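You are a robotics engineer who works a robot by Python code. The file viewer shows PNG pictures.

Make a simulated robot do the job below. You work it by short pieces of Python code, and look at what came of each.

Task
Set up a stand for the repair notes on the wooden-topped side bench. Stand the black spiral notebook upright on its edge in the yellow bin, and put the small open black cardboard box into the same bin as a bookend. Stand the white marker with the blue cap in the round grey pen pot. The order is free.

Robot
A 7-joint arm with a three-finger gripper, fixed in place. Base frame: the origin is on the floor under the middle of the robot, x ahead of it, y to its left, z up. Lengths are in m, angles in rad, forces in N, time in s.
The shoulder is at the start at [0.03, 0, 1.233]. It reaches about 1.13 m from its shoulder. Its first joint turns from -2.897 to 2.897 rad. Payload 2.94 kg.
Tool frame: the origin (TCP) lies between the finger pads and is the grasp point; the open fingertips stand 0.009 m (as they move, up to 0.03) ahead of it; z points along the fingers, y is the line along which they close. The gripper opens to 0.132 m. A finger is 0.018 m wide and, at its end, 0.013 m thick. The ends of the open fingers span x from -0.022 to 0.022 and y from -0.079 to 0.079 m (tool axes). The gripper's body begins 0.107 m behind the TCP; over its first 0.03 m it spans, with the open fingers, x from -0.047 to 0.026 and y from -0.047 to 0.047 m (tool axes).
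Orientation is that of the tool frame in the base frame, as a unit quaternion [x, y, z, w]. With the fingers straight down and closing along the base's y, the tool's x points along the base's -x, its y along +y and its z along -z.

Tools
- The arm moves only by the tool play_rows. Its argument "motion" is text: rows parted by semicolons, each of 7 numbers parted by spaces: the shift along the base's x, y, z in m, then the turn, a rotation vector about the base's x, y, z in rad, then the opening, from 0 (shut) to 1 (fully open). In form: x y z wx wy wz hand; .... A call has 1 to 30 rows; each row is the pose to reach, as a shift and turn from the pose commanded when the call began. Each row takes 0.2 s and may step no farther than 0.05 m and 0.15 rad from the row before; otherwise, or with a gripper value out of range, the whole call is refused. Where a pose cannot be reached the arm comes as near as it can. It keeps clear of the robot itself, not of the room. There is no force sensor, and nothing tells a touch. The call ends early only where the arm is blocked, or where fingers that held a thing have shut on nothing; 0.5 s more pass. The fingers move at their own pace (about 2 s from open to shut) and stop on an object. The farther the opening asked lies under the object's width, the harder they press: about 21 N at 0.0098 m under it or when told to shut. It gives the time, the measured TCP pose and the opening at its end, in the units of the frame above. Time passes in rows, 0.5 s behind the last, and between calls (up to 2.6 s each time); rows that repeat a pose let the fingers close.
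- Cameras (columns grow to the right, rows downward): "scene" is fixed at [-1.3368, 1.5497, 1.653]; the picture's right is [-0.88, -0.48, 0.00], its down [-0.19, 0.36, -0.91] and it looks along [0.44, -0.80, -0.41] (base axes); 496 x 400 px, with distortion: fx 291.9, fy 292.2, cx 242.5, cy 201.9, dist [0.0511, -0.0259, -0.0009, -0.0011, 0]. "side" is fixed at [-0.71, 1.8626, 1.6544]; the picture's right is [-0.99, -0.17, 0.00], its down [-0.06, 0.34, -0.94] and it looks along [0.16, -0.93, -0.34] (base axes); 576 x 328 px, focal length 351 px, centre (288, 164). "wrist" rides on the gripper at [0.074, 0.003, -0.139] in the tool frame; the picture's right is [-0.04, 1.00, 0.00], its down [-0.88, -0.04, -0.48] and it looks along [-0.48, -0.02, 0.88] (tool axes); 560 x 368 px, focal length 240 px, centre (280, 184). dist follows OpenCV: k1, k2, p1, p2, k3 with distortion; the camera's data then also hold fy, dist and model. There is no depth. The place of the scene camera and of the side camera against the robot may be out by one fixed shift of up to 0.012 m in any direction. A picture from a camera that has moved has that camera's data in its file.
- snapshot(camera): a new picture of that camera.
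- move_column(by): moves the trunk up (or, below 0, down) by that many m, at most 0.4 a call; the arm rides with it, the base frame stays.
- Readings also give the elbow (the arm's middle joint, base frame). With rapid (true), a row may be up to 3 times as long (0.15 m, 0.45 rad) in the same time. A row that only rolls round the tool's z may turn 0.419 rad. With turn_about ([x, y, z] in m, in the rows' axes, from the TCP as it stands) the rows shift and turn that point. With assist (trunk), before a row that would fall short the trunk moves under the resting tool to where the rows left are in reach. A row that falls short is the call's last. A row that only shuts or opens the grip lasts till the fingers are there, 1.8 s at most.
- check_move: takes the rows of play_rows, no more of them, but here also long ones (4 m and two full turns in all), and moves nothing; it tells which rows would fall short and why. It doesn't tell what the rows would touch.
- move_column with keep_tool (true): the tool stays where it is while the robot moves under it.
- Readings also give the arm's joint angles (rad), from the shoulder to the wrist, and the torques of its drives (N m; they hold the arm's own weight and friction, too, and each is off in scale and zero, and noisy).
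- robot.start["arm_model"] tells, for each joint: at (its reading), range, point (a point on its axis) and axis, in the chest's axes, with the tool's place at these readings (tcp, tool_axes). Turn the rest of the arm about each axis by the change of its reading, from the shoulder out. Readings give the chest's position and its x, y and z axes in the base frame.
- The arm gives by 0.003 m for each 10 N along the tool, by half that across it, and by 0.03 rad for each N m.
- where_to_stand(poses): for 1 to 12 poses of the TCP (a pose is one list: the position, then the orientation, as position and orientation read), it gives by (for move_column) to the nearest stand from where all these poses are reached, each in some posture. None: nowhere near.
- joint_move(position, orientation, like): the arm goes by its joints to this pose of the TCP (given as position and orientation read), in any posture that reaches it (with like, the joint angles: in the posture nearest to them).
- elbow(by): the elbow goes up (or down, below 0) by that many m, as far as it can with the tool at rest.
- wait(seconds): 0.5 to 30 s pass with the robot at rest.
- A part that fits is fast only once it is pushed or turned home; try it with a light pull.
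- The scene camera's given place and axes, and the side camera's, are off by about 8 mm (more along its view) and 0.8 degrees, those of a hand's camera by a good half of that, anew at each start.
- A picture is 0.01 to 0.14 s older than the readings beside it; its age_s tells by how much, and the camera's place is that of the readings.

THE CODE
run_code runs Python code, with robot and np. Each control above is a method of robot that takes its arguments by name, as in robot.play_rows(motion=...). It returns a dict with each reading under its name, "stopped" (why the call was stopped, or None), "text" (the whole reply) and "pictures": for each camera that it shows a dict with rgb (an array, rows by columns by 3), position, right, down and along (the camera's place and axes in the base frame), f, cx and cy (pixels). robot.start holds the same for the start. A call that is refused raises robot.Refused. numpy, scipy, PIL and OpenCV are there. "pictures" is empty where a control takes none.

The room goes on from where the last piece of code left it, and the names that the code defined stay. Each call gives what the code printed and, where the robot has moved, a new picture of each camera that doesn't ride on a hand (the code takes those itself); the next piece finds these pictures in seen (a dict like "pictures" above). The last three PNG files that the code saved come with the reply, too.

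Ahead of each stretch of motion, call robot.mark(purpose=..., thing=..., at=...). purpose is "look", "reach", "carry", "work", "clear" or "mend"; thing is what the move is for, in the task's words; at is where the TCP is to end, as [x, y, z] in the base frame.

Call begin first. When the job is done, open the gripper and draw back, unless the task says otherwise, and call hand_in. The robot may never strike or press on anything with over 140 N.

Request:
begin()

```text
The code runs in /workdir/runs/start0.
clock: 0.0
position: [0.5338, -0.2537, 1.2778]
orientation: [0.0, 1.0, 0.0, -0.001]
finger_gap: 0.1318
joint angles: [0.471, 0.049, 0.443, 1.384, 0.002, 1.262, -0.471]
joint torques: [2.73, -21.39, -24.9, -13.08, -0.01, -0.03, 0.02]
elbow: [0.1681, -0.0704, 1.6349]
trunk travel left (down, up): [-0.297, 0.243]
chest position: [0.0042, -0.0015, 1.2322]
chest axes: [[1.0, -0.0002, -0.0038], [0.0002, 1.0, 0.0007], [0.0038, -0.0007, 1.0]]
at 0 s; pictures: scene, side
```

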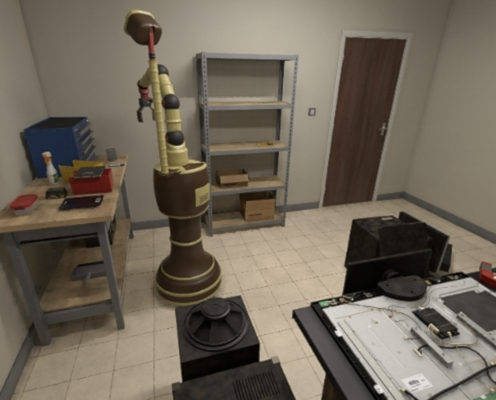

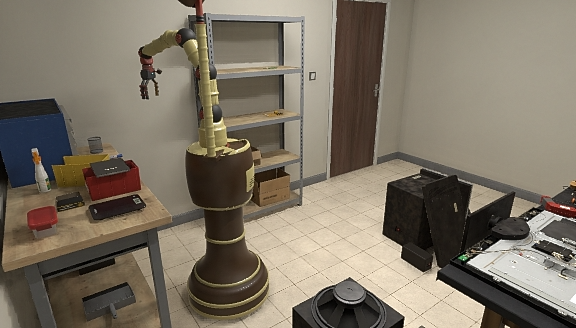

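```python
from PIL import Image
import cv2, pprint
print({k:v for k,v in robot.start.items() if k!='pictures'})
P=robot.start['pictures']
for k,p in P.items(): print(k,{a:b for a,b in p.items() if a!='rgb'})
def crop(p,box,s,name):
    im=Image.fromarray(p['rgb']).crop(box); im=im.resize((int(im.width*s),int(im.height*s)),Image.BICUBIC); im.save(name)
crop(P['scene'],(0,110,150,250),7,'a.png')
crop(P['side'],(0,90,190,280),6,'b.png')
w=robot.snapshot(camera='wrist'); print(w['text'])
w0=w['pictures']['wrist']; print({a:b for a,b in w0.items() if a!='rgb'})
crop(w0,(0,0,560,368),2.5,'c.png')
```

```text
{'stopped': None, 'text': 'clock: 0.0\nposition: [0.5338, -0.2537, 1.2778]\norientation: [0.0, 1.0, 0.0, -0.001]\nfinger_gap: 0.1318\njoint angles: [0.471, 0.049, 0.443, 1.384, 0.002, 1.262, -0.471]\njoint torques: [2.73, -21.39, -24.9, -13.08, -0.01, -0.03, 0.02]\nelbow: [0.1681, -0.0704, 1.6349]\ntrunk travel left (down, up): [-0.297, 0.243]\nchest position: [0.0042, -0.0015, 1.2322]\nchest axes: [[1.0, -0.0002, -0.0038], [0.0002, 1.0, 0.0007], [0.0038, -0.0007, 1.0]]', 'clock': 0.0, 'position': [0.5338, -0.2537, 1.2778], 'orientation': [0.0, 1.0, 0.0, -0.001], 'finger_gap': 0.1318, 'joint angles': [0.471, 0.049, 0.443, 1.384, 0.002, 1.262, -0.471], 'joint torques': [2.73, -21.39, -24.9, -13.08, -0.01, -0.03, 0.02], 'elbow': [0.1681, -0.0704, 1.6349], 'trunk travel left (down, up)': [-0.297, 0.243], 'chest position': [0.0042, -0.0015, 1.2322], 'chest axes': [[1.0, -0.0002, -0.0038], [0.0002, 1.0, 0.0007], [0.0038, -0.0007, 1.0]], 'arm_model': {'at': [0.47106, 0.04869, 0.44349, 1.38457, 0.00122, 1.26222, -0.47124], 'range': [[-2.86234, 2.86234], [-1.46608, 2.05949], [-0.45379, 1.65806], [0.03491, 2.56563], [-2.86234, 2.86234], [-2.00713, 2.00713], [-3.00197, 3.00197]], 'point':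 [[0.026, 0.0008, -0.1768], [0.0253, 0.0009, 0.0012], [0.0341, -0.0039, 0.2245], [0.1603, -0.0684, 0.4025], [0.2837, -0.1312, 0.4029], [0.5225, -0.2527, 0.3193], [0.5229, -0.2528, 0.2493]], 'axis': [[0.0038, -0.0007, -1.0], [0.4539, 0.8911, 0.0011], [0.4539, 0.8911, 0.0011], [0.4539, 0.8911, 0.0011], [0.8508, -0.433, -0.2977], [0.4542, 0.8909, 0.0023], [0.0066, -0.0008, -1.0]], 'slides': [False, False, False, False, False, False, False], 'tcp': [0.5242, -0.253, 0.0513], 'tool_axes': [[-1.0, 0.0003, -0.0066], [0.0003, 1.0, -0.0008], [0.0066, -0.0008, -1.0]]}}
scene {'position': array([-1.3368,  1.5497,  1.653 ]), 'right': array([-0.8787, -0.4773,  0.    ]), 'down': array([-0.1937,  0.3566, -0.9139]), 'along': array([ 0.4362, -0.8031, -0.4058]), 'f': 291.9, 'cx': 242.5, 'cy': 201.9, 'fy': 292.2, 'dist': array([ 0.0511, -0.0259, -0.0009, -0.0011,  0.    ]), 'model': 'radial', 'age_s': 0.047}
wrist {'position': array([ 0.4594, -0.2516,  1.4164]), 'right': array([ 4.42e-02,  9.99e-01, -3.00e-04]), 'down': array([ 0.8794, -0.0389,  0.4744]), 'along': array([ 0.474 , -0.0213, -0.8803]), 'f': 240.4, 'cx': 280.0, 'cy': 184.0, 'age_s': 0.054}
side {'position': array([-0.71  ,  1.8626,  1.6544]), 'right': array([-0.9861, -0.1662,  0.    ]), 'down': array([-0.0569,  0.3378, -0.9395]), 'along': array([ 0.1562, -0.9264, -0.3426]), 'f': 351.3, 'cx': 288.0, 'cy': 164.0, 'age_s': 0.049}
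taken
{'position': array([ 0.4594, -0.2516,  1.4164]), 'right': array([ 4.42e-02,  9.99e-01, -3.00e-04]), 'down': array([ 0.8794, -0.0389,  0.4744]), 'along': array([ 0.474 , -0.0213, -0.8803]), 'f': 240.4, 'cx': 280.0, 'cy': 184.0, 'age_s': 0.054}
at 0 s; pictures: a.png, b.png, c.png
```

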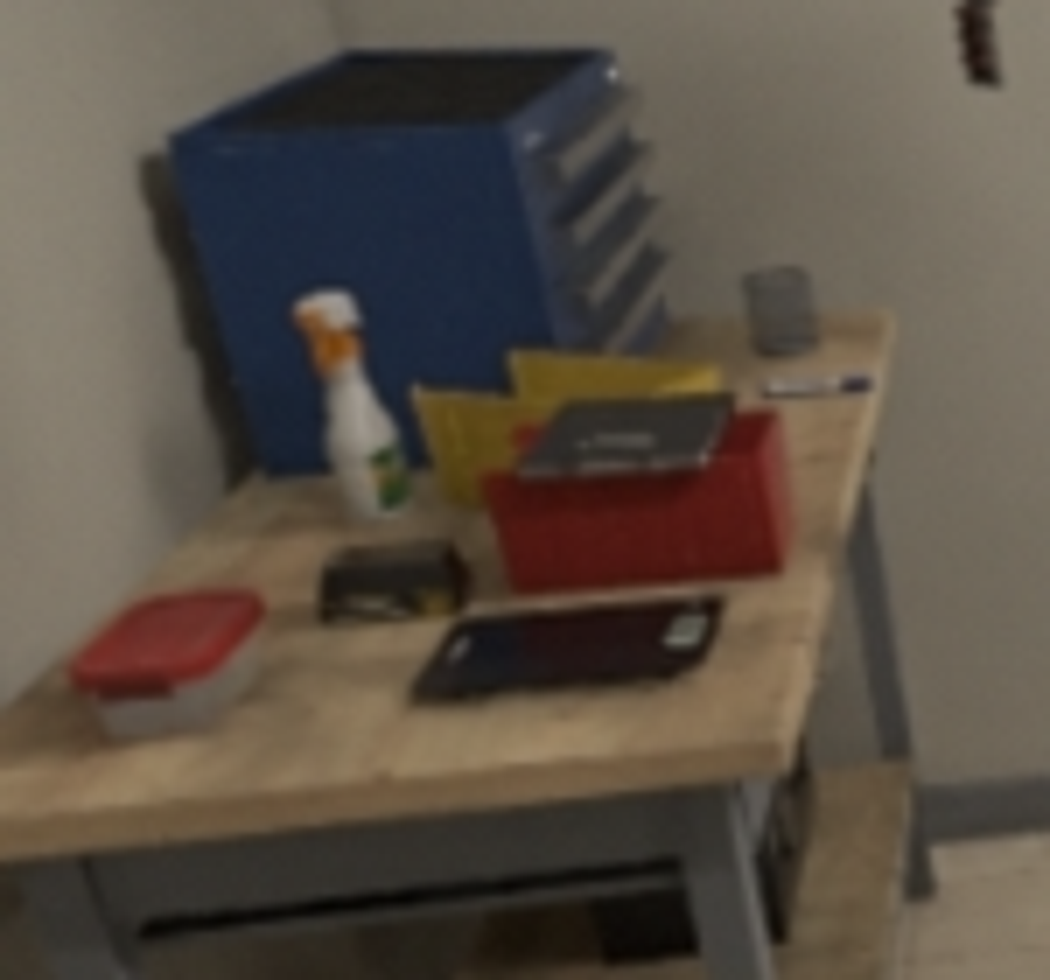

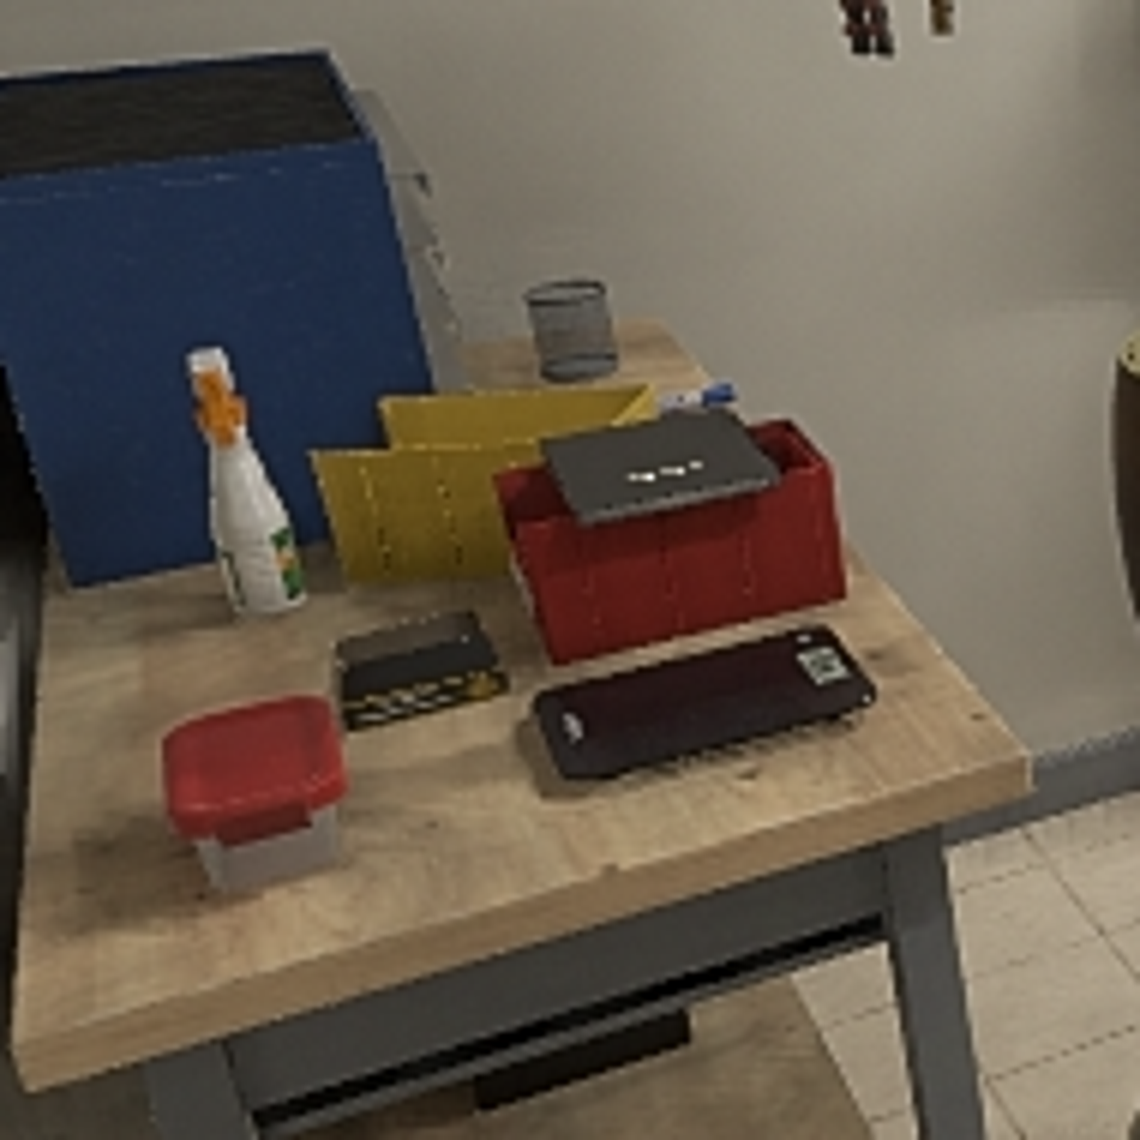

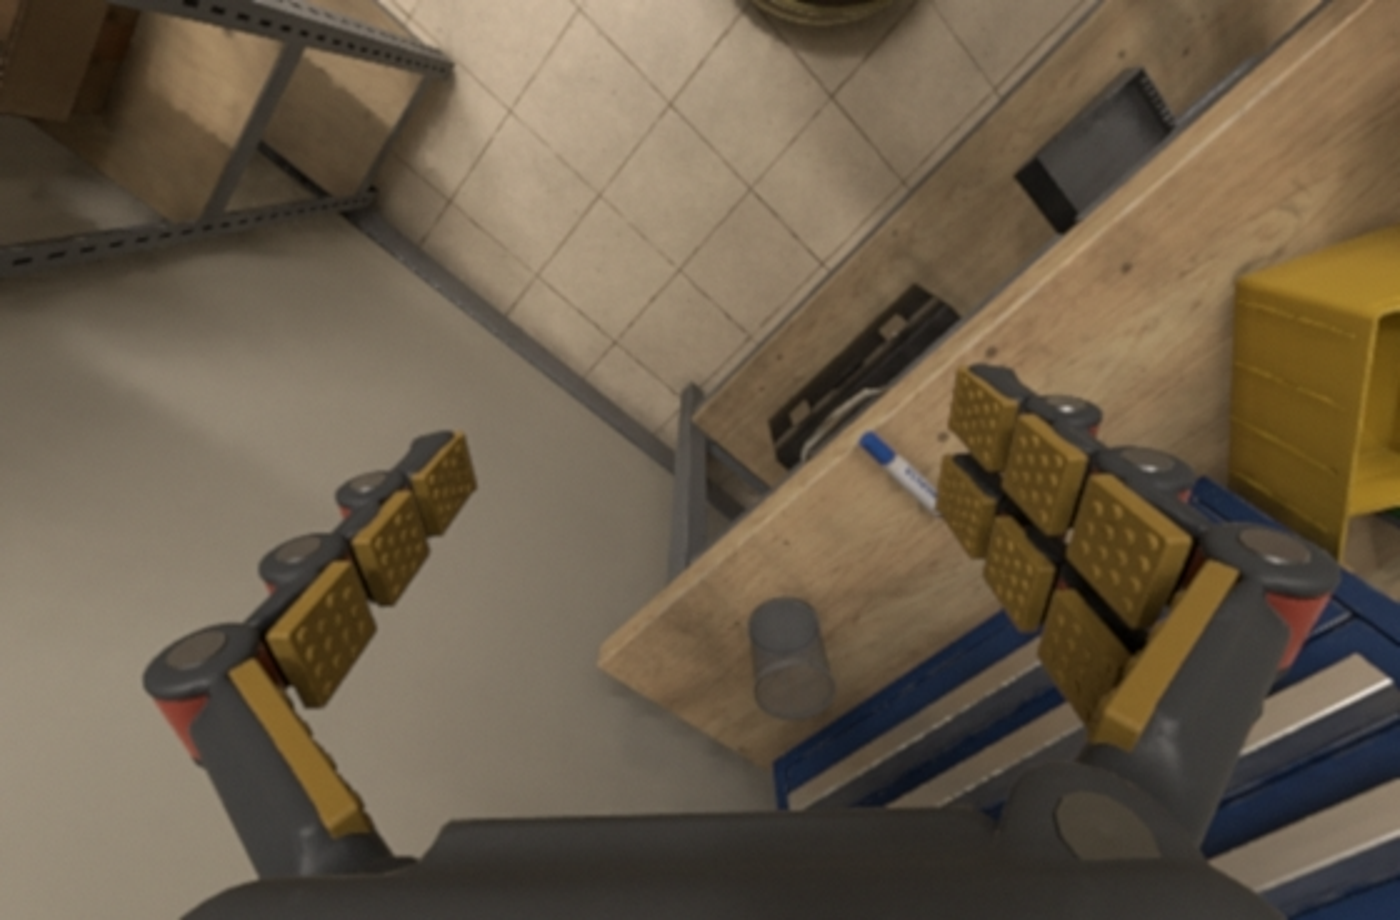

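```python
from scipy.spatial.transform import Rotation as R
np.set_printoptions(precision=4,suppress=True)
def ray(p,u,v):
    if 'dist' in p:
        K=np.array([[p['f'],0,p['cx']],[0,p.get('fy',p['f']),p['cy']],[0,0,1]])
        x,y=cv2.undistortPoints(np.array([[[u,v]]],float),K,np.array(p['dist'],float))[0,0]
    else: x,y=(u-p['cx'])/p['f'],(v-p['cy'])/p['f']
    d=np.array(p['along'])+x*np.array(p['right'])+y*np.array(p['down'])
    return np.array(p['position']),d/np.linalg.norm(d)
def proj(p,X):
    d=np.array(X,float)-p['position']; x,y=d@p['right']/(d@p['along']),d@p['down']/(d@p['along'])
    if 'dist' in p:
        k1,k2,p1,p2,k3=p['dist']; r=x*x+y*y; s=1+k1*r+k2*r*r+k3*r**3
        x,y=x*s+2*p1*x*y+p2*(r+2*x*x), y*s+p1*(r+2*y*y)+2*p2*x*y
    return np.stack([p['cx']+p['f']*x,p['cy']+p.get('fy',p['f'])*y],-1)
def onz(p,u,v,z):
    o,d=ray(p,u,v); return o+d*(z-o[2])/d[2]
def tri(*obs):
    A=np.zeros((3,3));b=np.zeros(3);rs=[ray(*o) for o in obs]
    for o,d in rs: M=np.eye(3)-np.outer(d,d);A+=M;b+=M@o
    X=np.linalg.solve(A,b)
    return X,np.array([np.linalg.norm(np.cross(X-o,d)) for o,d in rs])
sc,sd=P['scene'],P['side']
A=lambda x,y:(sc,x/7-.5,110+y/7-.5)
B=lambda x,y:(sd,x/6-.5,90+y/6-.5)
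C=lambda x,y:(w0,x/2.5-.5,y/2.5-.5)
print('far corner',tri(A(893,312),B(660,320),C(600,655)))
print('cap end',tri(A(870,383),B(735,392),C(865,438)))
print('pot top',tri(A(776,272),B(567,290),C(795,685)))
print('pot bot',tri(A(787,347),B(580,370),C(784,625)))
print('near corner',tri(A(785,738),B(1030,752)))
print('yellow far top front',tri(A(720,370),B(655,385),C(1372,312)))
print('yellow far top back',tri(A(511,352),B(381,400),C(1343,560)))
print('yellow near top back',tri(A(416,388),B(311,452)))
print('nb',tri(A(520,475),B(585,520)),tri(A(705,465),B(780,478)),tri(A(735,395),B(725,408)),tri(A(570,402),B(540,440)))
print('red',tri(A(483,477),B(515,522)),tri(A(757,455),B(830,462)),tri(A(778,412),B(790,422)),tri(A(513,592),B(555,665)),tri(A(782,572),B(845,598)))
print('box',tri(A(322,622),B(345,730)),tri(A(465,610),B(510,692)))
```

```text
far corner (array([ 1.0041, -0.3922,  0.905 ]), array([0.005 , 0.0113, 0.0126]))
cap end (array([ 0.7172, -0.1075,  0.9215]), array([0.0028, 0.0062, 0.0089]))
pot top (array([ 0.9485, -0.177 ,  1.0082]), array([0.0094, 0.0108, 0.0137]))
pot bot (array([ 0.9549, -0.1773,  0.913 ]), array([0.0057, 0.0088, 0.0098]))
near corner (array([0.0275, 0.5885, 0.9104]), array([0.0022, 0.0022]))
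yellow far top front (array([0.5853, 0.1837, 1.0306]), array([0.0015, 0.0079, 0.0089]))
yellow far top back (array([0.7987, 0.2677, 1.0323]), array([0.0098, 0.0098, 0.0172]))
yellow near top back (array([0.7806, 0.3837, 1.0316]), array([0.0038, 0.0038]))
nb (array([0.4174, 0.5162, 1.0429]), array([0.0011, 0.0011])) (array([0.3259, 0.4021, 1.0371]), array([0.0022, 0.0022])) (array([0.4764, 0.2503, 1.0393]), array([0.0006, 0.0006])) (array([0.5812, 0.354 , 1.0416]), array([0.0015, 0.0015]))
red (array([0.4872, 0.5076, 1.0298]), array([0.0019, 0.0019])) (array([0.3051, 0.363 , 1.0383]), array([0.0019, 0.0019])) (array([0.4119, 0.2538, 1.0317]), array([0.0001, 0.0001])) (array([0.466, 0.521, 0.92 ]), array([0.0038, 0.0038])) (array([0.3176, 0.353 , 0.9123]), array([0.0012, 0.0012]))
box (array([0.5488, 0.6427, 0.9182]), array([0.0042, 0.0042])) (array([0.4754, 0.5613, 0.9151]), array([0.0037, 0.0037]))
at 0 s; pictures: none, as the robot has not moved
```

```python
for z in (0.90,0.91,0.92):
    print(z,'cap',onz(*C(865,438),z+.009),'mid',onz(*C(938,502),z+.009),'pot',onz(*C(784,625),z),'corner',onz(*C(600,662),z))
print('cab front',onz(*C(775,765),.91),onz(*C(1200,478),.91))
print('edge',onz(*C(612,650),.91),onz(*C(1375,0),.91))
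print('marker scene',onz(*A(870,383),.92),onz(*A(762,389),.92))
print('cab top',tri(A(508,125),B(375,142)),tri(A(610,52),B(330,50)))
print('ybin',onz(*C(1237,280),.91),onz(*C(1228,485),.91),onz(*C(1372,312),1.03),onz(*C(1343,560),1.03))
crop(w0,(270,130,420,300),7,'a.png')
AM=robot.start['arm_model']
def fk(q,chest=None):
    T=np.eye(4);pts=[]
    for i in range(7):
        p=np.array(AM['point'][i]);a=np.array(AM['axis'][i]);a/=np.linalg.norm(a)
        pts.append(T[:3,:3]@p+T[:3,3])
        Ri=R.from_rotvec(a*(q[i]-AM['at'][i])).as_matrix();Ti=np.eye(4);Ti[:3,:3]=Ri;Ti[:3,3]=p-Ri@p
        T=T@Ti
    tcp=T[:3,:3]@np.array(AM['tcp'])+T[:3,3];Rt=T[:3,:3]@np.array(AM['tool_axes']).T
    c=chest or last; cp=np.array(c['chest position']);ca=np.array(c['chest axes']).T
    return ca@tcp+cp,ca@Rt,np.array(pts)@ca.T+cp
last=robot.start
print(fk(last['joint angles']))
cmd={'p':np.array(last['position']),'R':R.from_quat(last['orientation']),'g':1.0}
def ori(z,x):
    z=np.array(z,float);z/=np.linalg.norm(z);x=np.array(x,float);x-=z*(x@z);x/=np.linalg.norm(x)
    return R.from_matrix(np.c_[x,np.cross(z,x),z])
def path(wps,vs=0.04,ws=0.125,smooth=2,start=None):
    # wps: list of (p,R,g); gives rows with rounded corners and eased ends
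    s=start or (cmd['p'],cmd['R'],cmd['g'])
    W=[s]+[(np.array(p,float),r,g) for p,r,g in wps]
    L=[max(np.linalg.norm(b[0]-a[0])/vs,(b[1]*a[1].inv()).magnitude()/ws,1e-3) for a,b in zip(W,W[1:])]
    S=np.r_[0,np.cumsum(L)]
    def at(t):
        t=min(max(t,0),S[-1]);i=min(np.searchsorted(S,t,side='right')-1,len(L)-1);f=(t-S[i])/L[i];a,b=W[i],W[i+1]
        return a[0]+f*(b[0]-a[0]),R.from_rotvec(f*(b[1]*a[1].inv()).as_rotvec())*a[1],a[2]+f*(b[2]-a[2])
    tot=S[-1]+smooth;n=int(np.ceil(tot));out=[]
    for k in range(1,n+1):
        t=k*tot/n;sm=[at(t-d) for d in np.linspace(0,smooth,9)]
        out.append((np.mean([x[0] for x in sm],0),R.concatenate([x[1] for x in sm]).mean(),float(np.mean([x[2] for x in sm]))))
    return out
def rowtext(rows):
    return '; '.join(' '.join('%.5f'%v for v in [*(p-cmd['p']),*(r*cmd['R'].inv()).as_rotvec(),min(max(g,0),1)]) for p,r,g in rows)
def show(r): print({k:r.get(k) for k in ('stopped','clock','position','orientation','finger_gap','joint angles','joint torques','elbow','chest position')})
def play(rows,**kw):
    global last
    for i in range(0,len(rows),30):
        ch=rows[i:i+30];r=robot.play_rows(motion=rowtext(ch),**kw);last=r;show(r)
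        if r['stopped']:
            print(r['text']);cmd.update(p=np.array(r['position']),R=R.from_quat(r['orientation']));return r
        cmd.update(p=ch[-1][0],R=ch[-1][1],g=ch[-1][2])
    print('err',np.array(r['position'])-cmd['p'],(R.from_quat(r['orientation'])*cmd['R'].inv()).as_rotvec())
    return r
def check(wps): print(robot.check_move(motion=rowtext([(np.array(p,float),r,g) for p,r,g in wps]))['text'])
WS=[w0]; w0['tp']=np.array(last['position']); w0['tR']=R.from_quat(last['orientation']); w0['gap']=last['finger_gap']
def snap(name='w.png',s=2.5):
    p=robot.snapshot(camera='wrist')['pictures']['wrist'];p['tp']=np.array(last['position']);p['tR']=R.from_quat(last['orientation']);p['gap']=last['finger_gap']
    WS.append(p);crop(p,(0,0,560,368),s,name);print('wrist pic',len(WS)-1);return p
nn=np.array([.7071,.7071,0]);uu=np.array([.7071,-.7071,0]);Z=np.array([0,0,1.])
Rg=ori(-Z,-nn);Rp=ori([1,0,-.2],Z)
check([((.74,-.08,1.08),Rg,.4),((.74,-.08,.945),Rg,.4),((.74,-.08,1.1),Rg,.1),((.93,-.17,1.15),Rp,.1),((.93,-.17,1.05),Rp,.1)])
```

```text
0.9 cap [ 0.7146 -0.1091  0.909 ] mid [ 0.789  -0.0305  0.909 ] pot [ 0.9542 -0.179   0.9   ] corner [ 1.0034 -0.3965  0.9   ]
0.91 cap [ 0.7096 -0.1119  0.919 ] mid [ 0.7825 -0.0349  0.919 ] pot [ 0.9446 -0.1804  0.91  ] corner [ 0.9928 -0.3937  0.91  ]
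0.92 cap [ 0.7045 -0.1147  0.929 ] mid [ 0.776  -0.0392  0.929 ] pot [ 0.9351 -0.1818  0.92  ] corner [ 0.9823 -0.3909  0.92  ]
cab front [ 1.1898 -0.1871  0.91  ] [0.7719 0.2194 0.91  ]
edge [ 0.9744 -0.3775  0.91  ] [0.3978 0.2075 0.91  ]
marker scene [ 0.7285 -0.1141  0.92  ] [ 0.8199 -0.0331  0.92  ]
cab top (array([0.8178, 0.2014, 1.2631]), array([0.004, 0.004])) (array([ 1.2334, -0.216 ,  1.2628]), array([0.0001, 0.0001]))
ybin [0.5822 0.1842 0.91  ] [0.7811 0.2495 0.91  ] [0.5774 0.1754 1.03  ] [0.7799 0.2486 1.03  ]
(array([ 0.529 , -0.2546,  1.2817]), array([[-1.    ,  0.0009,  0.004 ],
       [ 0.0009,  1.    ,  0.0001],
       [-0.004 ,  0.0001, -1.    ]]), array([[ 0.0295, -0.0006,  1.0553],
       [ 0.0295, -0.0006,  1.2333],
       [ 0.0392, -0.0056,  1.4566],
       [ 0.1661, -0.0702,  1.6341],
       [ 0.2894, -0.133 ,  1.6341],
       [ 0.528 , -0.2545,  1.5497],
       [ 0.5282, -0.2546,  1.4797]]))
every row is in reach
at 0 s; pictures: scene, side, a.png
```

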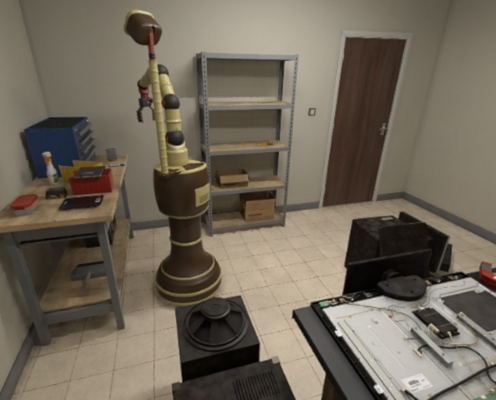

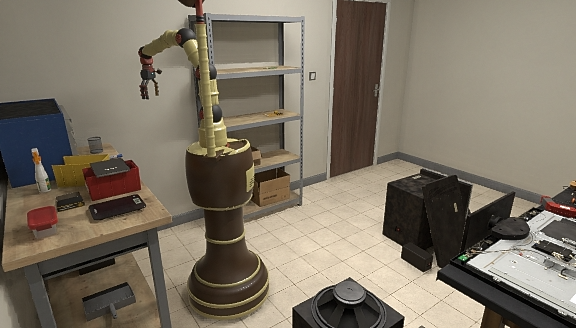

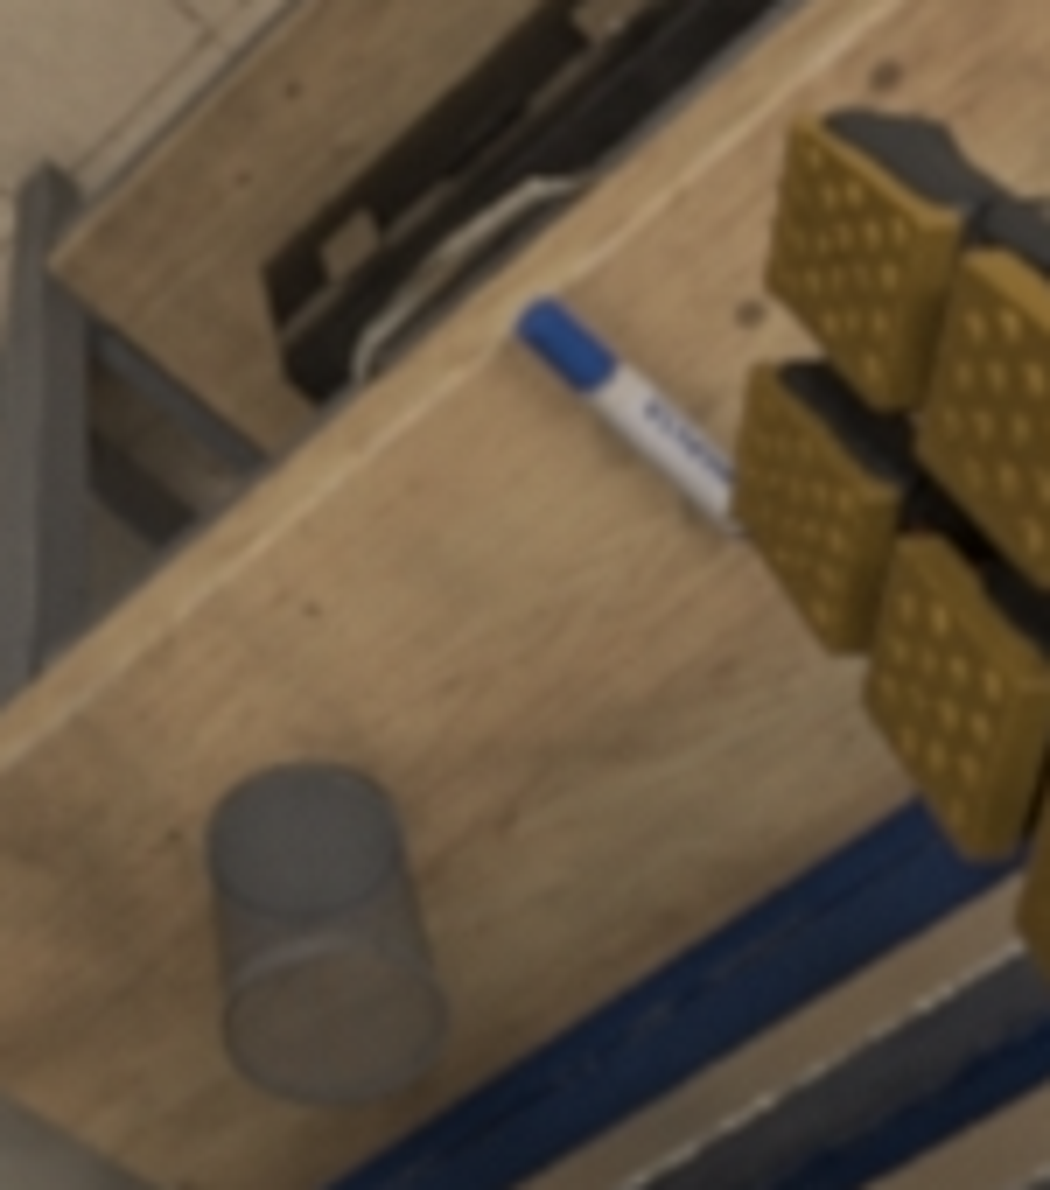

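```python
md=np.array([np.cos(np.radians(46)),np.sin(np.radians(46)),0])
Rg=ori(-Z,-md)
robot.mark(purpose='reach',thing='white marker with the blue cap',at=[.728,-.093,.94])
play(path([((.715,-.104,1.12),Rg,.36),((.728,-.093,1.03),Rg,.36)]))
w1=snap()
```

```text
{'stopped': None, 'clock': 3.5, 'position': [0.7256, -0.0928, 1.0308], 'orientation': [-0.393, 0.92, 0.0, 0.0], 'finger_gap': 0.0473, 'joint angles': [0.134, 0.539, 0.51, 1.114, 0.003, 0.972, -0.942], 'joint torques': [2.88, -33.01, -27.17, -12.06, -0.17, 0.02, -0.04], 'elbow': [0.357, -0.0448, 1.499], 'chest position': [0.0065, 0.0007, 1.2318]}
err [-0.0024  0.0002  0.0008] [0.     0.     0.0046]
wrist pic 1
at 4 s; pictures: scene, side, w.png
```

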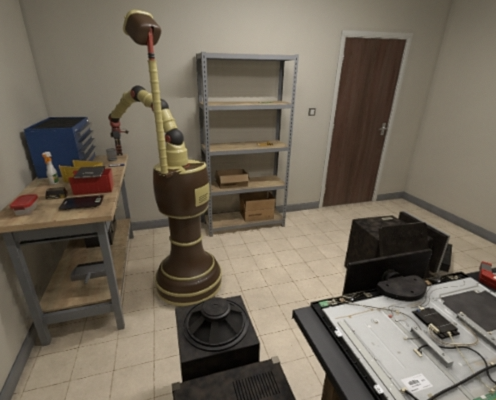

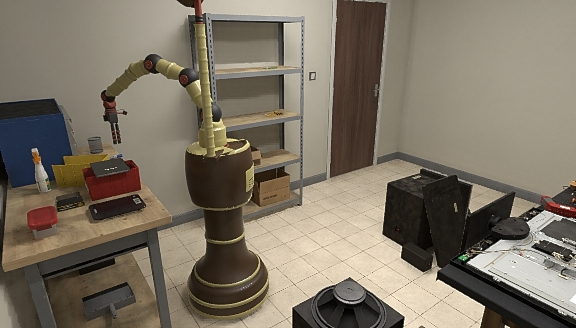

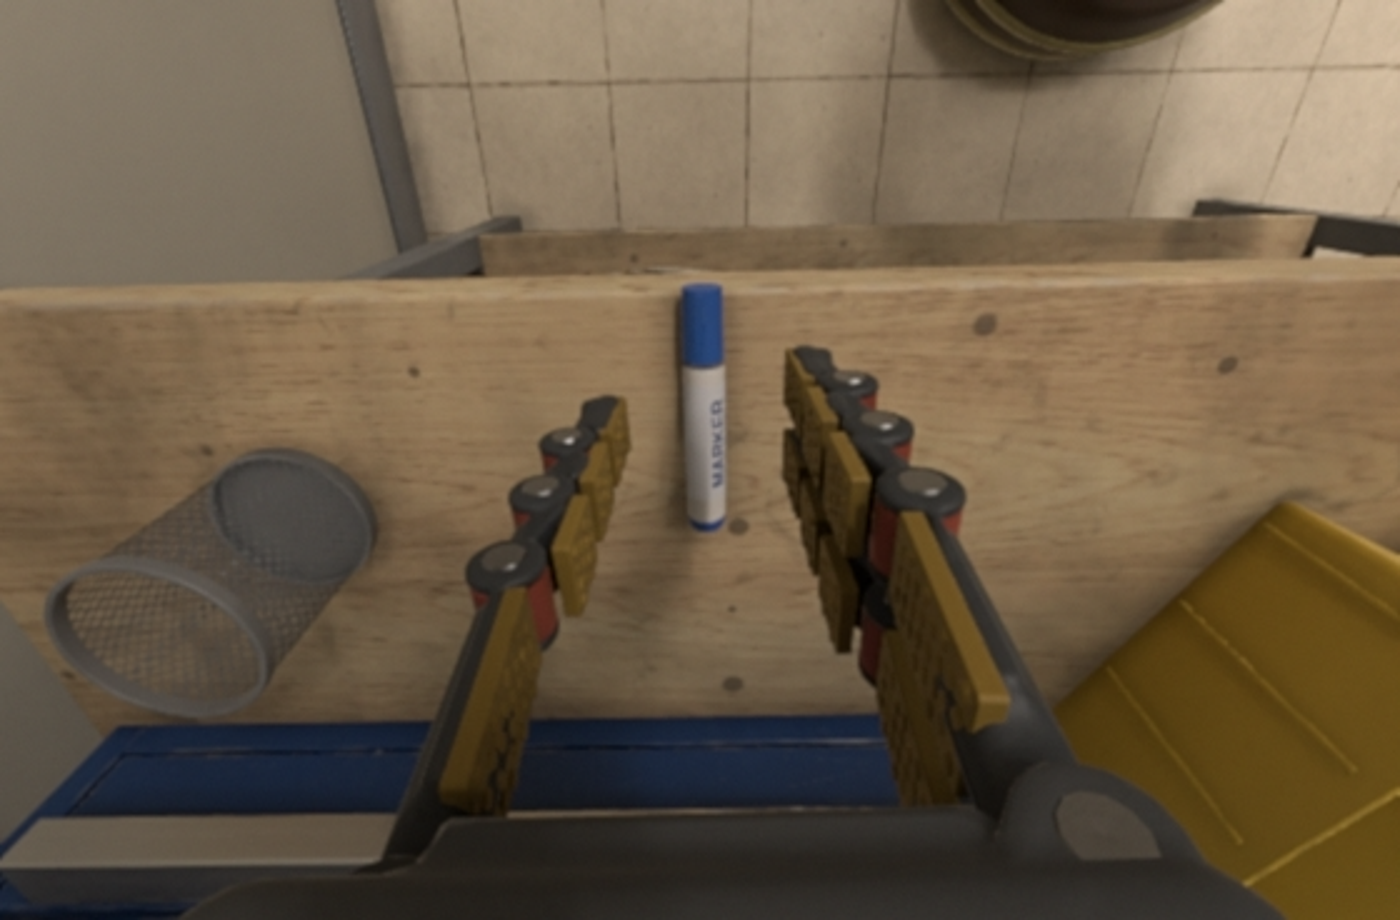

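```python
Wp=lambda i,x,y:(WS[i],x/2.5-.5,y/2.5-.5)
for nm,a,b in [('k1',(991,352),(985,324)),('k2',(1126,268),(1228,365)),('k4',(786,542),(414,372)),('k5',(737,622),(206,451)),('cap',(865,438),(702,286)),('capjoin',(887,460),(704,364)),('potbot',(784,625),(293,516)),('ybin',(1237,280),(1287,503))]:
    print(nm,tri(Wp(0,*a),Wp(1,*b)))
def toolray(p,u,v):
    o,d=ray(p,u,v);return p['tR'].inv().apply(o-p['tp']),p['tR'].inv().apply(d)
def ontool(obs,ax,val):
    o,d=toolray(*obs);return o+d*(val-o[ax])/d[ax]
print('cam',toolray(w1,280,184),toolray(w0,280,184))
print('open L',ontool(Wp(0,464,433),0,.009),ontool(Wp(0,476,484),0,-.009),'R',ontool(Wp(0,962,366),0,.022),ontool(Wp(0,949,425),0,.004),ontool(Wp(0,944,455),0,-.004),ontool(Wp(0,937,508),0,-.022))
print('47 L',ontool(Wp(1,626,399),0,.009),ontool(Wp(1,631,447),0,-.009),'R',ontool(Wp(1,786,351),0,.022),ontool(Wp(1,784,430),0,-.004),ontool(Wp(1,783,475),0,-.022))
crop(w1,(180,100,400,290),6,'a.png');crop(w1,(0,160,170,300),7,'b.png')
```

```text
k1 (array([ 0.6381, -0.0017,  0.9022]), array([0.0012, 0.0012]))
k2 (array([0.5707, 0.0969, 0.9021]), array([0.0012, 0.0012]))
k4 (array([ 0.8471, -0.1771,  0.886 ]), array([0.0008, 0.0008]))
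k5 (array([ 0.9568, -0.2322,  0.8905]), array([0.0004, 0.0004]))
cap (array([ 0.7138, -0.1074,  0.9095]), array([0.0019, 0.0019]))
capjoin (array([ 0.7381, -0.0837,  0.9101]), array([0.0027, 0.0027]))
potbot (array([ 0.9527, -0.1792,  0.9017]), array([0.0001, 0.0001]))
ybin (array([0.5837, 0.1884, 0.9071]), array([0.0014, 0.0014]))
cam (array([ 0.0746,  0.0023, -0.1394]), array([-0.4772, -0.0212,  0.8785])) (array([ 0.0747,  0.0021, -0.1385]), array([-0.4757, -0.0213,  0.8793]))
open L [ 0.009  -0.0631  0.0036] [-0.009  -0.0654  0.0079] R [0.022 0.064 0.003] [0.004  0.0651 0.0071] [-0.004   0.0642  0.0052] [-0.022   0.0654  0.0066]
47 L [ 0.009  -0.0222  0.0205] [-0.009  -0.0231  0.0255] R [0.022  0.023  0.0181] [-0.004   0.0235  0.0227] [-0.022   0.0241  0.027 ]
at 4 s; pictures: a.png, b.png
```

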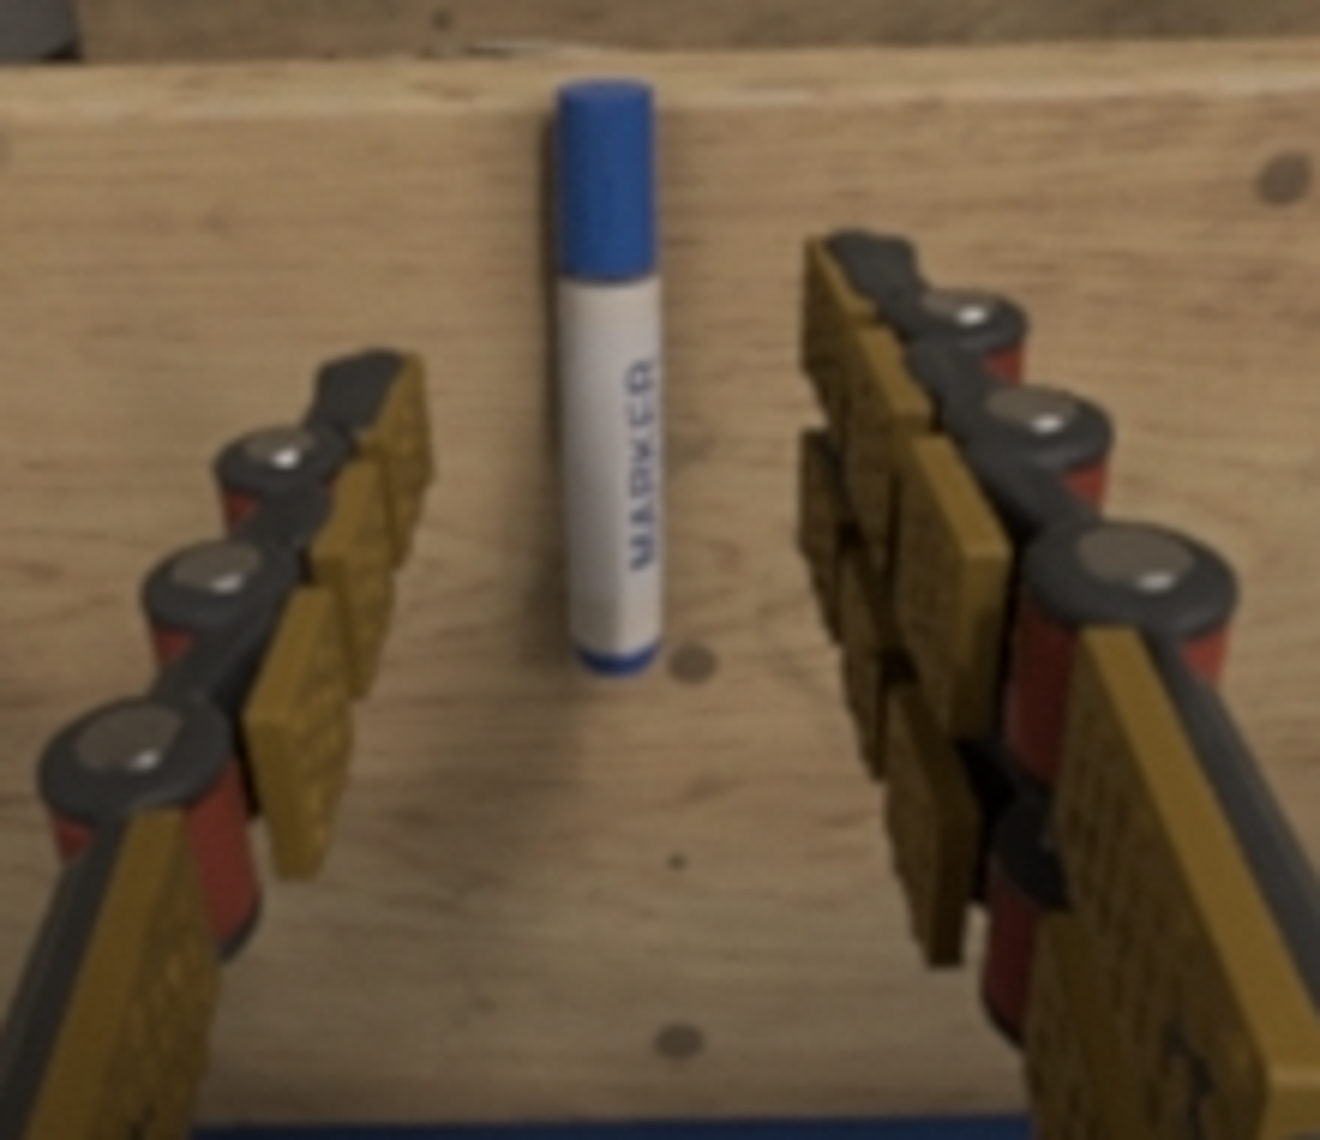

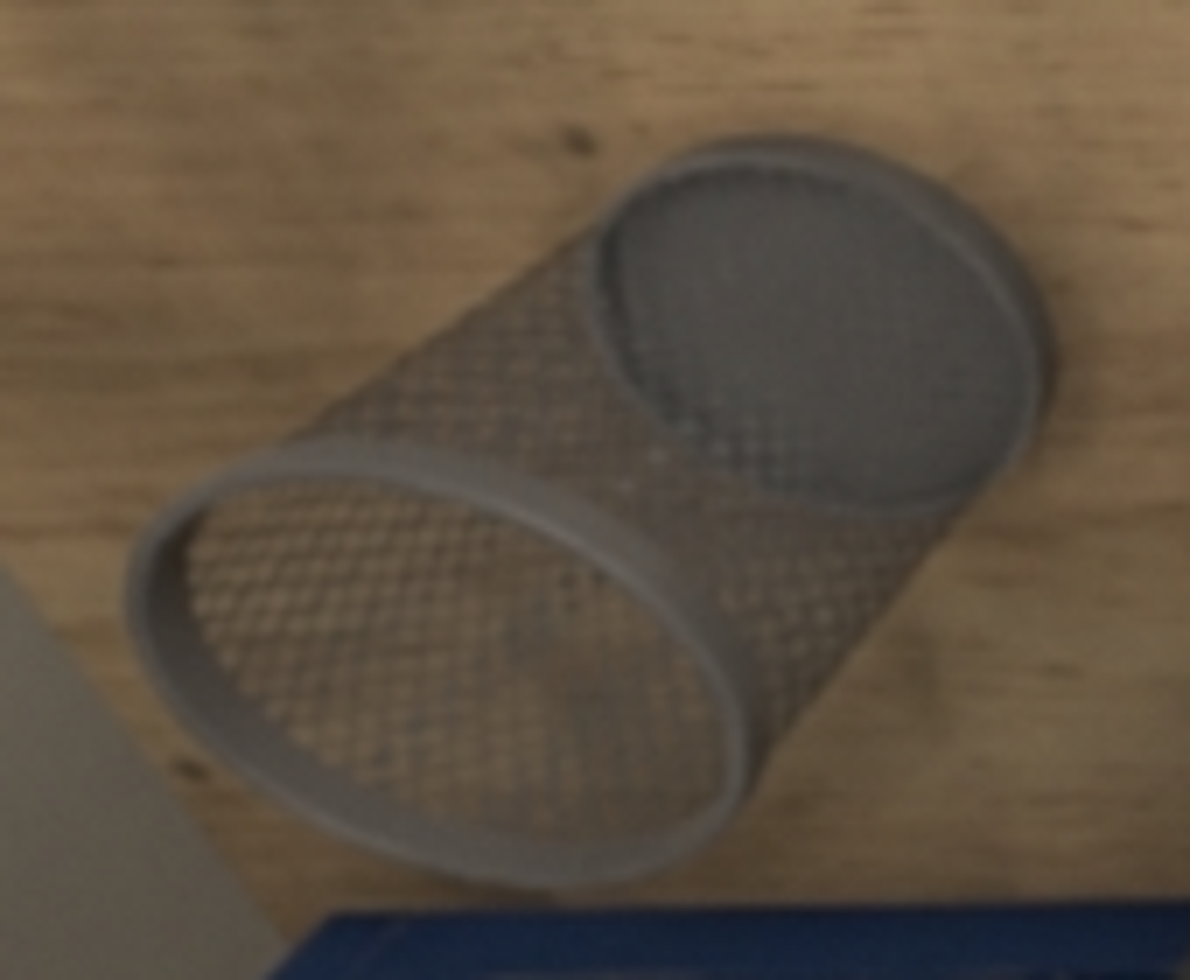

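```python
from scipy.optimize import least_squares
def adj(p,c):
    # camera with mount correction c (shift in tool axes, turn in tool axes)
    q=dict(p);dR=p['tR']*R.from_rotvec(c[3:6])*p['tR'].inv()
    q['position']=p['position']+p['tR'].apply(c[:3])
    for k in('right','down','along'):q[k]=dR.apply(p[k])
    return q
def ortho(p,z,cx,cy,half,res,ax=(nn,uu)):
    g=np.arange(-half,half,res);a,b=np.meshgrid(g,g)
    X=np.array([cx,cy,z])+a[...,None]*ax[1]-b[...,None]*ax[0]
    uv=proj(p,X.reshape(-1,3)).reshape(len(g),len(g),2).astype(np.float32)
    uv[(X-p['position'])@p['along']<0.01]=-10
    return cv2.remap(p['rgb'],uv[...,0],uv[...,1],cv2.INTER_CUBIC),X
o0,X=ortho(w0,.9,.76,-.08,.35,.001);o1,_=ortho(w1,.9,.76,-.08,.35,.001)
Image.fromarray(np.hstack([o0,o1])).save('a.png')
f0,XF=ortho(w0,0,.4,-.3,.7,.002);f1,_=ortho(w1,0,.4,-.3,.7,.002)
Image.fromarray(np.hstack([f0,f1])).save('b.png')
```

```text
at 4 s; pictures: a.png, b.png
```

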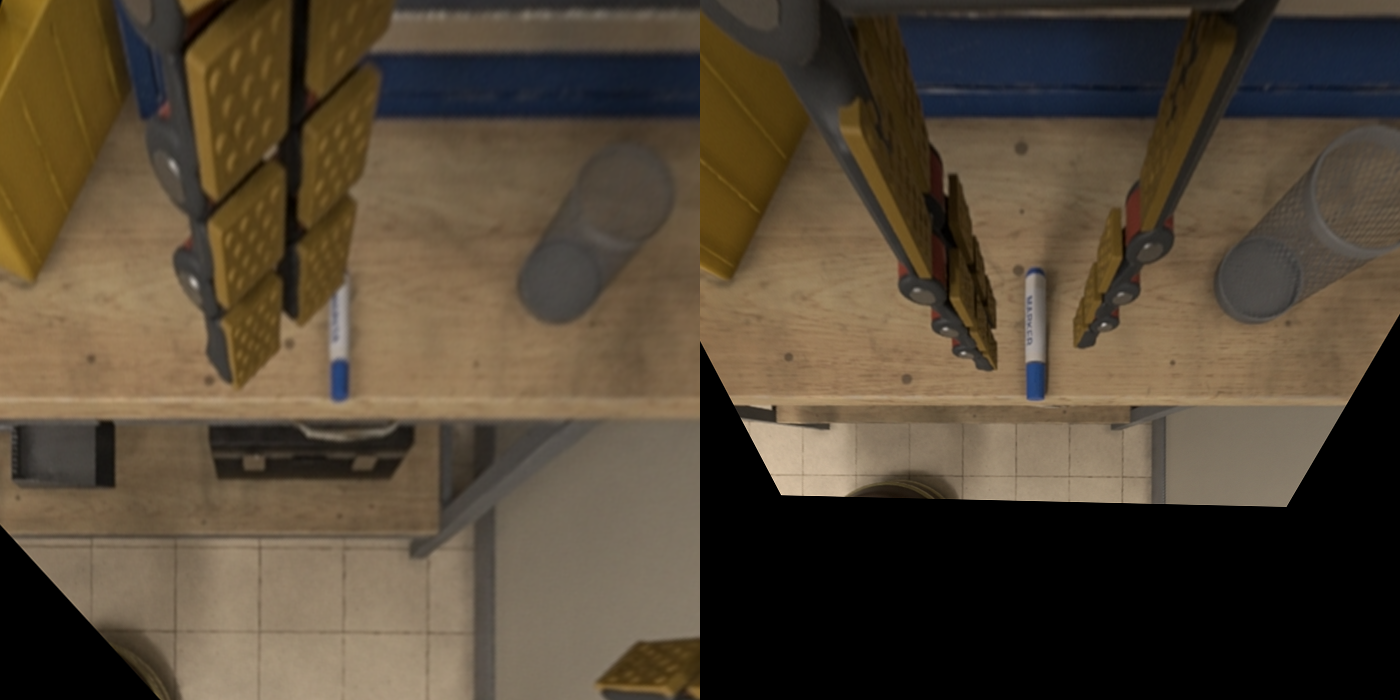

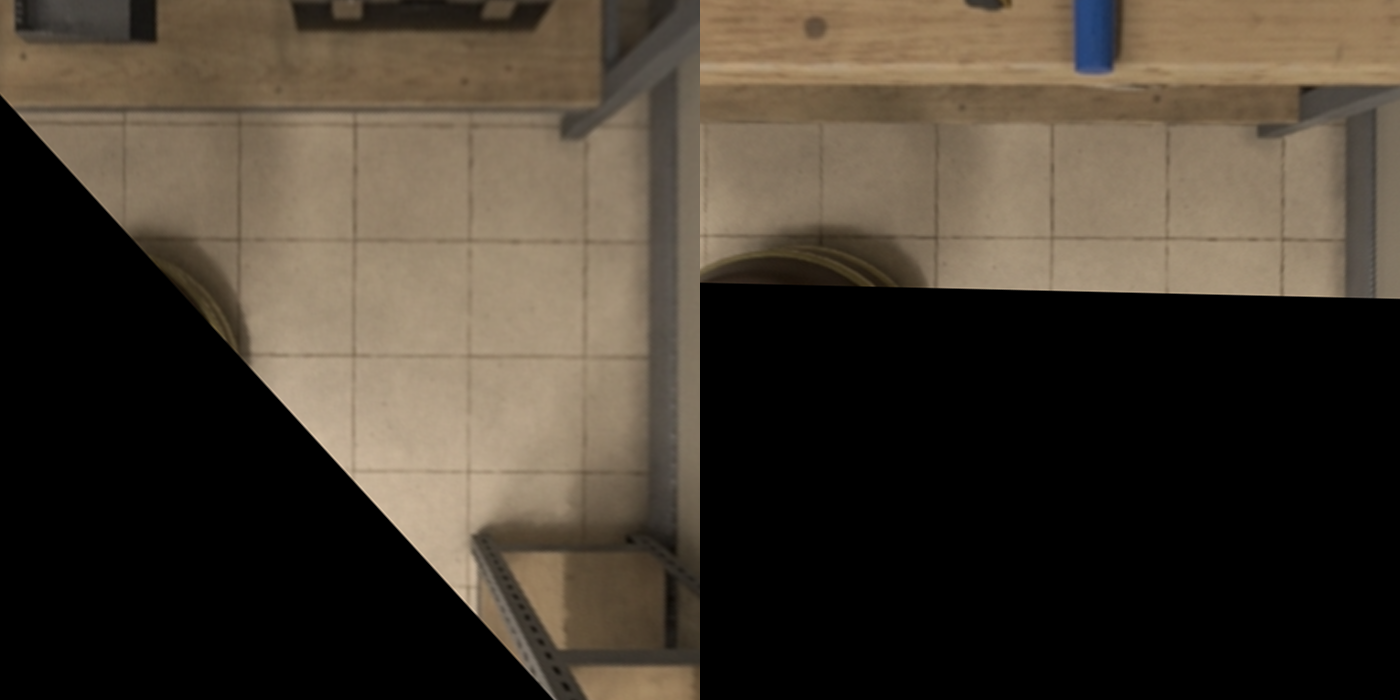

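```python
def match(a,b,x,y,r=14,s=8):
    ga=cv2.GaussianBlur(cv2.cvtColor(a,cv2.COLOR_RGB2GRAY).astype(np.float32),(0,0),1);gb=cv2.GaussianBlur(cv2.cvtColor(b,cv2.COLOR_RGB2GRAY).astype(np.float32),(0,0),1.3)
    m=cv2.matchTemplate(gb[y-r-s:y+r+s+1,x-r-s:x+r+s+1],ga[y-r:y+r+1,x-r:x+r+1],cv2.TM_CCOEFF_NORMED)
    j,i=np.unravel_index(m[1:-1,1:-1].argmax(),(2*s-1,2*s-1));j+=1;i+=1
    dx=.5*(m[j,i-1]-m[j,i+1])/(m[j,i-1]-2*m[j,i]+m[j,i+1]);dy=.5*(m[j-1,i]-m[j+1,i])/(m[j-1,i]-2*m[j,i]+m[j+1,i])
    return i-s+dx,j-s+dy,m[j,i]
M=[]
for (x,y,r) in [(91,358,12),(209,380,8),(476,364,12),(592,324,8),(440,320,20),(140,370,18),(620,350,20)]:
    dx,dy,q=match(o0,o1,x,y,r);print(x,y,round(dx,2),round(dy,2),round(q,2))
    if q>.8:M.append(('b',0,proj(w0,X[y,x]),1,proj(w1,X[y,x]+.001*(dx*uu-dy*nn))))
for (x,y) in [(240,239),(355,240),(470,241),(585,241)]:
    dx,dy,q=match(f0,f1,x,y,25);print(x,y,round(dx,2),round(dy,2),round(q,2))
    M.append(('f',0,proj(w0,XF[y,x]),1,proj(w1,XF[y,x]+.002*(dx*uu-dy*nn))))
def res(v):
    c=v[:6];h=v[6];out=[c[:3]/.003,c[3:]/.005]
    cams=[]
    for i,p in enumerate(WS):
        e=v[7+6*i:13+6*i];out+=[e[:3]/.0006,e[3:]/.001];cams.append(adj(p,c+e))
    for t,i,a,j,b in M:
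        z=h if t=='b' else 0
        out.append((proj(cams[i],onz(cams[j],*b,z))-a)/.3)
    return np.concatenate(out)
def ba():
    s=least_squares(res,np.r_[np.zeros(6),.9,np.zeros(6*len(WS))],x_scale=.001);sg=np.sqrt(np.diag(np.linalg.inv(s.jac.T@s.jac)))
    print('cal',s.x[:7],'+-',sg[:7],'cost',s.cost);return s.x[:6],s.x[6]
CAL,H=ba()
a1=adj(w1,CAL)
print('cap',onz(a1,180+606/6-.5,100+88/6-.5,H+.009),'tail',onz(a1,180+617/6-.5,100+655/6-.5,H+.009),'w',np.linalg.norm(onz(a1,180+557/6,130,H+.009)-onz(a1,180+657/6,130,H+.009)))
def circ(pts):
    pts=np.array(pts)[:,:2];s=least_squares(lambda v:np.linalg.norm(pts-v[:2],axis=1)-v[2],np.r_[pts.mean(0),.04]);return s.x,np.abs(s.fun).max()
rim=[(135,590),(200,485),(340,455),(520,500),(680,620),(740,760),(680,850),(540,882),(350,835),(200,720)]
bot=[(595,270),(660,178),(770,155),(900,190),(1010,290),(1040,390),(980,490),(870,515),(700,450)]
print(circ([onz(a1,x/7-.5,160+y/7-.5,H+.006) for x,y in bot]))
for dz in (.09,.095,.1,.105):print(dz,circ([onz(a1,x/7-.5,160+y/7-.5,H+dz) for x,y in rim]))
```

```text
91 358 -2.66 -2.0 0.98
209 380 -2.46 -1.7 0.97
476 364 -3.72 -1.14 0.94
592 324 -4.3 -0.59 0.94
440 320 4.78 0.24 0.46
140 370 -2.58 -1.77 0.88
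620 350 -5.23 -0.72 0.96
240 239 -2.76 -2.25 0.99
355 240 -2.61 -2.27 0.99
470 241 -2.81 -2.18 0.99
585 241 -3.08 -2.34 0.98
cal [ 0.0016  0.0003 -0.0006 -0.0019  0.004  -0.0014  0.899 ] +- [0.0017 0.0021 0.0029 0.0022 0.0018 0.0046 0.0032] cost 1.3958523193712264
cap [ 0.711  -0.1064  0.908 ] tail [ 0.7973 -0.0202  0.908 ] w 0.018455922290286145
(array([ 0.9502, -0.1773,  0.0406]), np.float64(0.0009366764545848047))
0.09 (array([ 0.9565, -0.1795,  0.0413]), np.float64(0.0011934134699817245))
0.095 (array([ 0.9487, -0.1786,  0.0402]), np.float64(0.0011605754578452449))
0.1 (array([ 0.9408, -0.1777,  0.0391]), np.float64(0.0011277374456991132))
0.105 (array([ 0.933 , -0.1768,  0.0379]), np.float64(0.0010948994335126944))
at 4 s; pictures: none, as the robot has not moved
```

```python
def simik(rows,q=None,every=3):
    q=np.array(last['joint angles'] if q is None else q,float);out=[]
    for k,(p,r,g) in enumerate(rows):
        for it in range(12):
            t,Rt,pts=fk(q);e=np.r_[p-t,.3*(r*R.from_matrix(Rt).inv()).as_rotvec()]
            J=np.zeros((6,7))
            for i in range(7):
                d=np.zeros(7);d[i]=1e-4;t2,R2,_=fk(q+d);J[:,i]=np.r_[t2-t,.3*(R.from_matrix(R2)*R.from_matrix(Rt).inv()).as_rotvec()]/1e-4
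            q=q+J.T@np.linalg.solve(J@J.T+1e-5*np.eye(6),e)
            q=np.clip(q,*np.array(AM['range']).T)
            if np.linalg.norm(e)<2e-4:break
        out.append(q.copy())
        if every and (k%every==0 or k==len(rows)-1):print(k,np.round(q,2),'e%.3f'%np.linalg.norm(e),'wrist',np.round(pts[5],3),'elb',np.round(pts[3],2))
    return out
OFF=np.array([.0022,-.0002,-.0006])
Rg=ori(-Z,-nn)
gp=np.array([.7287,-.0887,.9315])
dp=np.array([np.cos(np.radians(-48)),np.sin(np.radians(-48)),0]);al=np.radians(20)
Rp=ori(dp*np.cos(al)-Z*np.sin(al),Z)
POT=np.array([.950,-.178,0])
pp=POT+.011*dp+Z*1.015-Rp.apply([0,0,.024])
simik(path([(gp+Z*.08,Rg,.06),(pp+Z*.11,Rp,.06),(pp,Rp,.06)],start=(gp,Rg,.06)))
robot.mark(purpose='reach',thing='white marker with the blue cap',at=gp.tolist())
play(path([(gp+OFF,Rg,.3)],vs=.03)+[(gp+OFF,Rg,.06)])
w2=snap()
```

```text
0 [ 0.13  0.66  0.55  1.07  0.    0.86 -0.92] e0.000 wrist [ 0.729 -0.089  1.21 ] elb [ 0.39 -0.04  1.45]
3 [ 0.1   0.61  0.49  1.05 -0.1   0.98 -0.92] e0.000 wrist [ 0.742 -0.071  1.286] elb [ 0.38 -0.03  1.48]
6 [ 0.03  0.68  0.45  0.96 -0.4   1.02 -0.95] e0.000 wrist [ 0.771 -0.02   1.295] elb [ 0.39 -0.01  1.46]
9 [-0.02  0.73  0.43  0.91 -0.7   1.02 -1.02] e0.000 wrist [0.784 0.02  1.288] elb [0.4  0.01 1.45]
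12 [-0.05  0.75  0.45  0.89 -1.01  0.96 -1.07] e0.000 wrist [0.785 0.041 1.269] elb [0.41 0.02 1.44]
15 [-0.05  0.74  0.5   0.89 -1.36  0.87 -1.09] e0.000 wrist [0.779 0.037 1.243] elb [0.41 0.02 1.43]
18 [-0.02  0.77  0.57  0.85 -1.68  0.8  -1.03] e0.000 wrist [0.774 0.018 1.192] elb [0.42 0.01 1.4 ]
21 [-0.02  0.89  0.6   0.78 -1.76  0.81 -0.92] e0.000 wrist [0.774 0.018 1.115] elb [0.43 0.01 1.35]
{'stopped': None, 'clock': 6.0, 'position': [0.7296, -0.0911, 0.933], 'orientation': [-0.381, 0.924, 0.003, 0.001], 'finger_gap': 0.0185, 'joint angles': [0.131, 0.658, 0.557, 1.08, 0.009, 0.84, -0.918], 'joint torques': [2.34, -34.29, -27.19, -11.03, -0.08, -0.06, 0.01], 'elbow': [0.3887, -0.0471, 1.45], 'chest position': [0.0069, 0.0006, 1.2318]}
err [-0.0013 -0.0022  0.0021] [ 0.0063  0.0004 -0.0032]
wrist pic 2
at 6 s; pictures: scene, side, w.png
```

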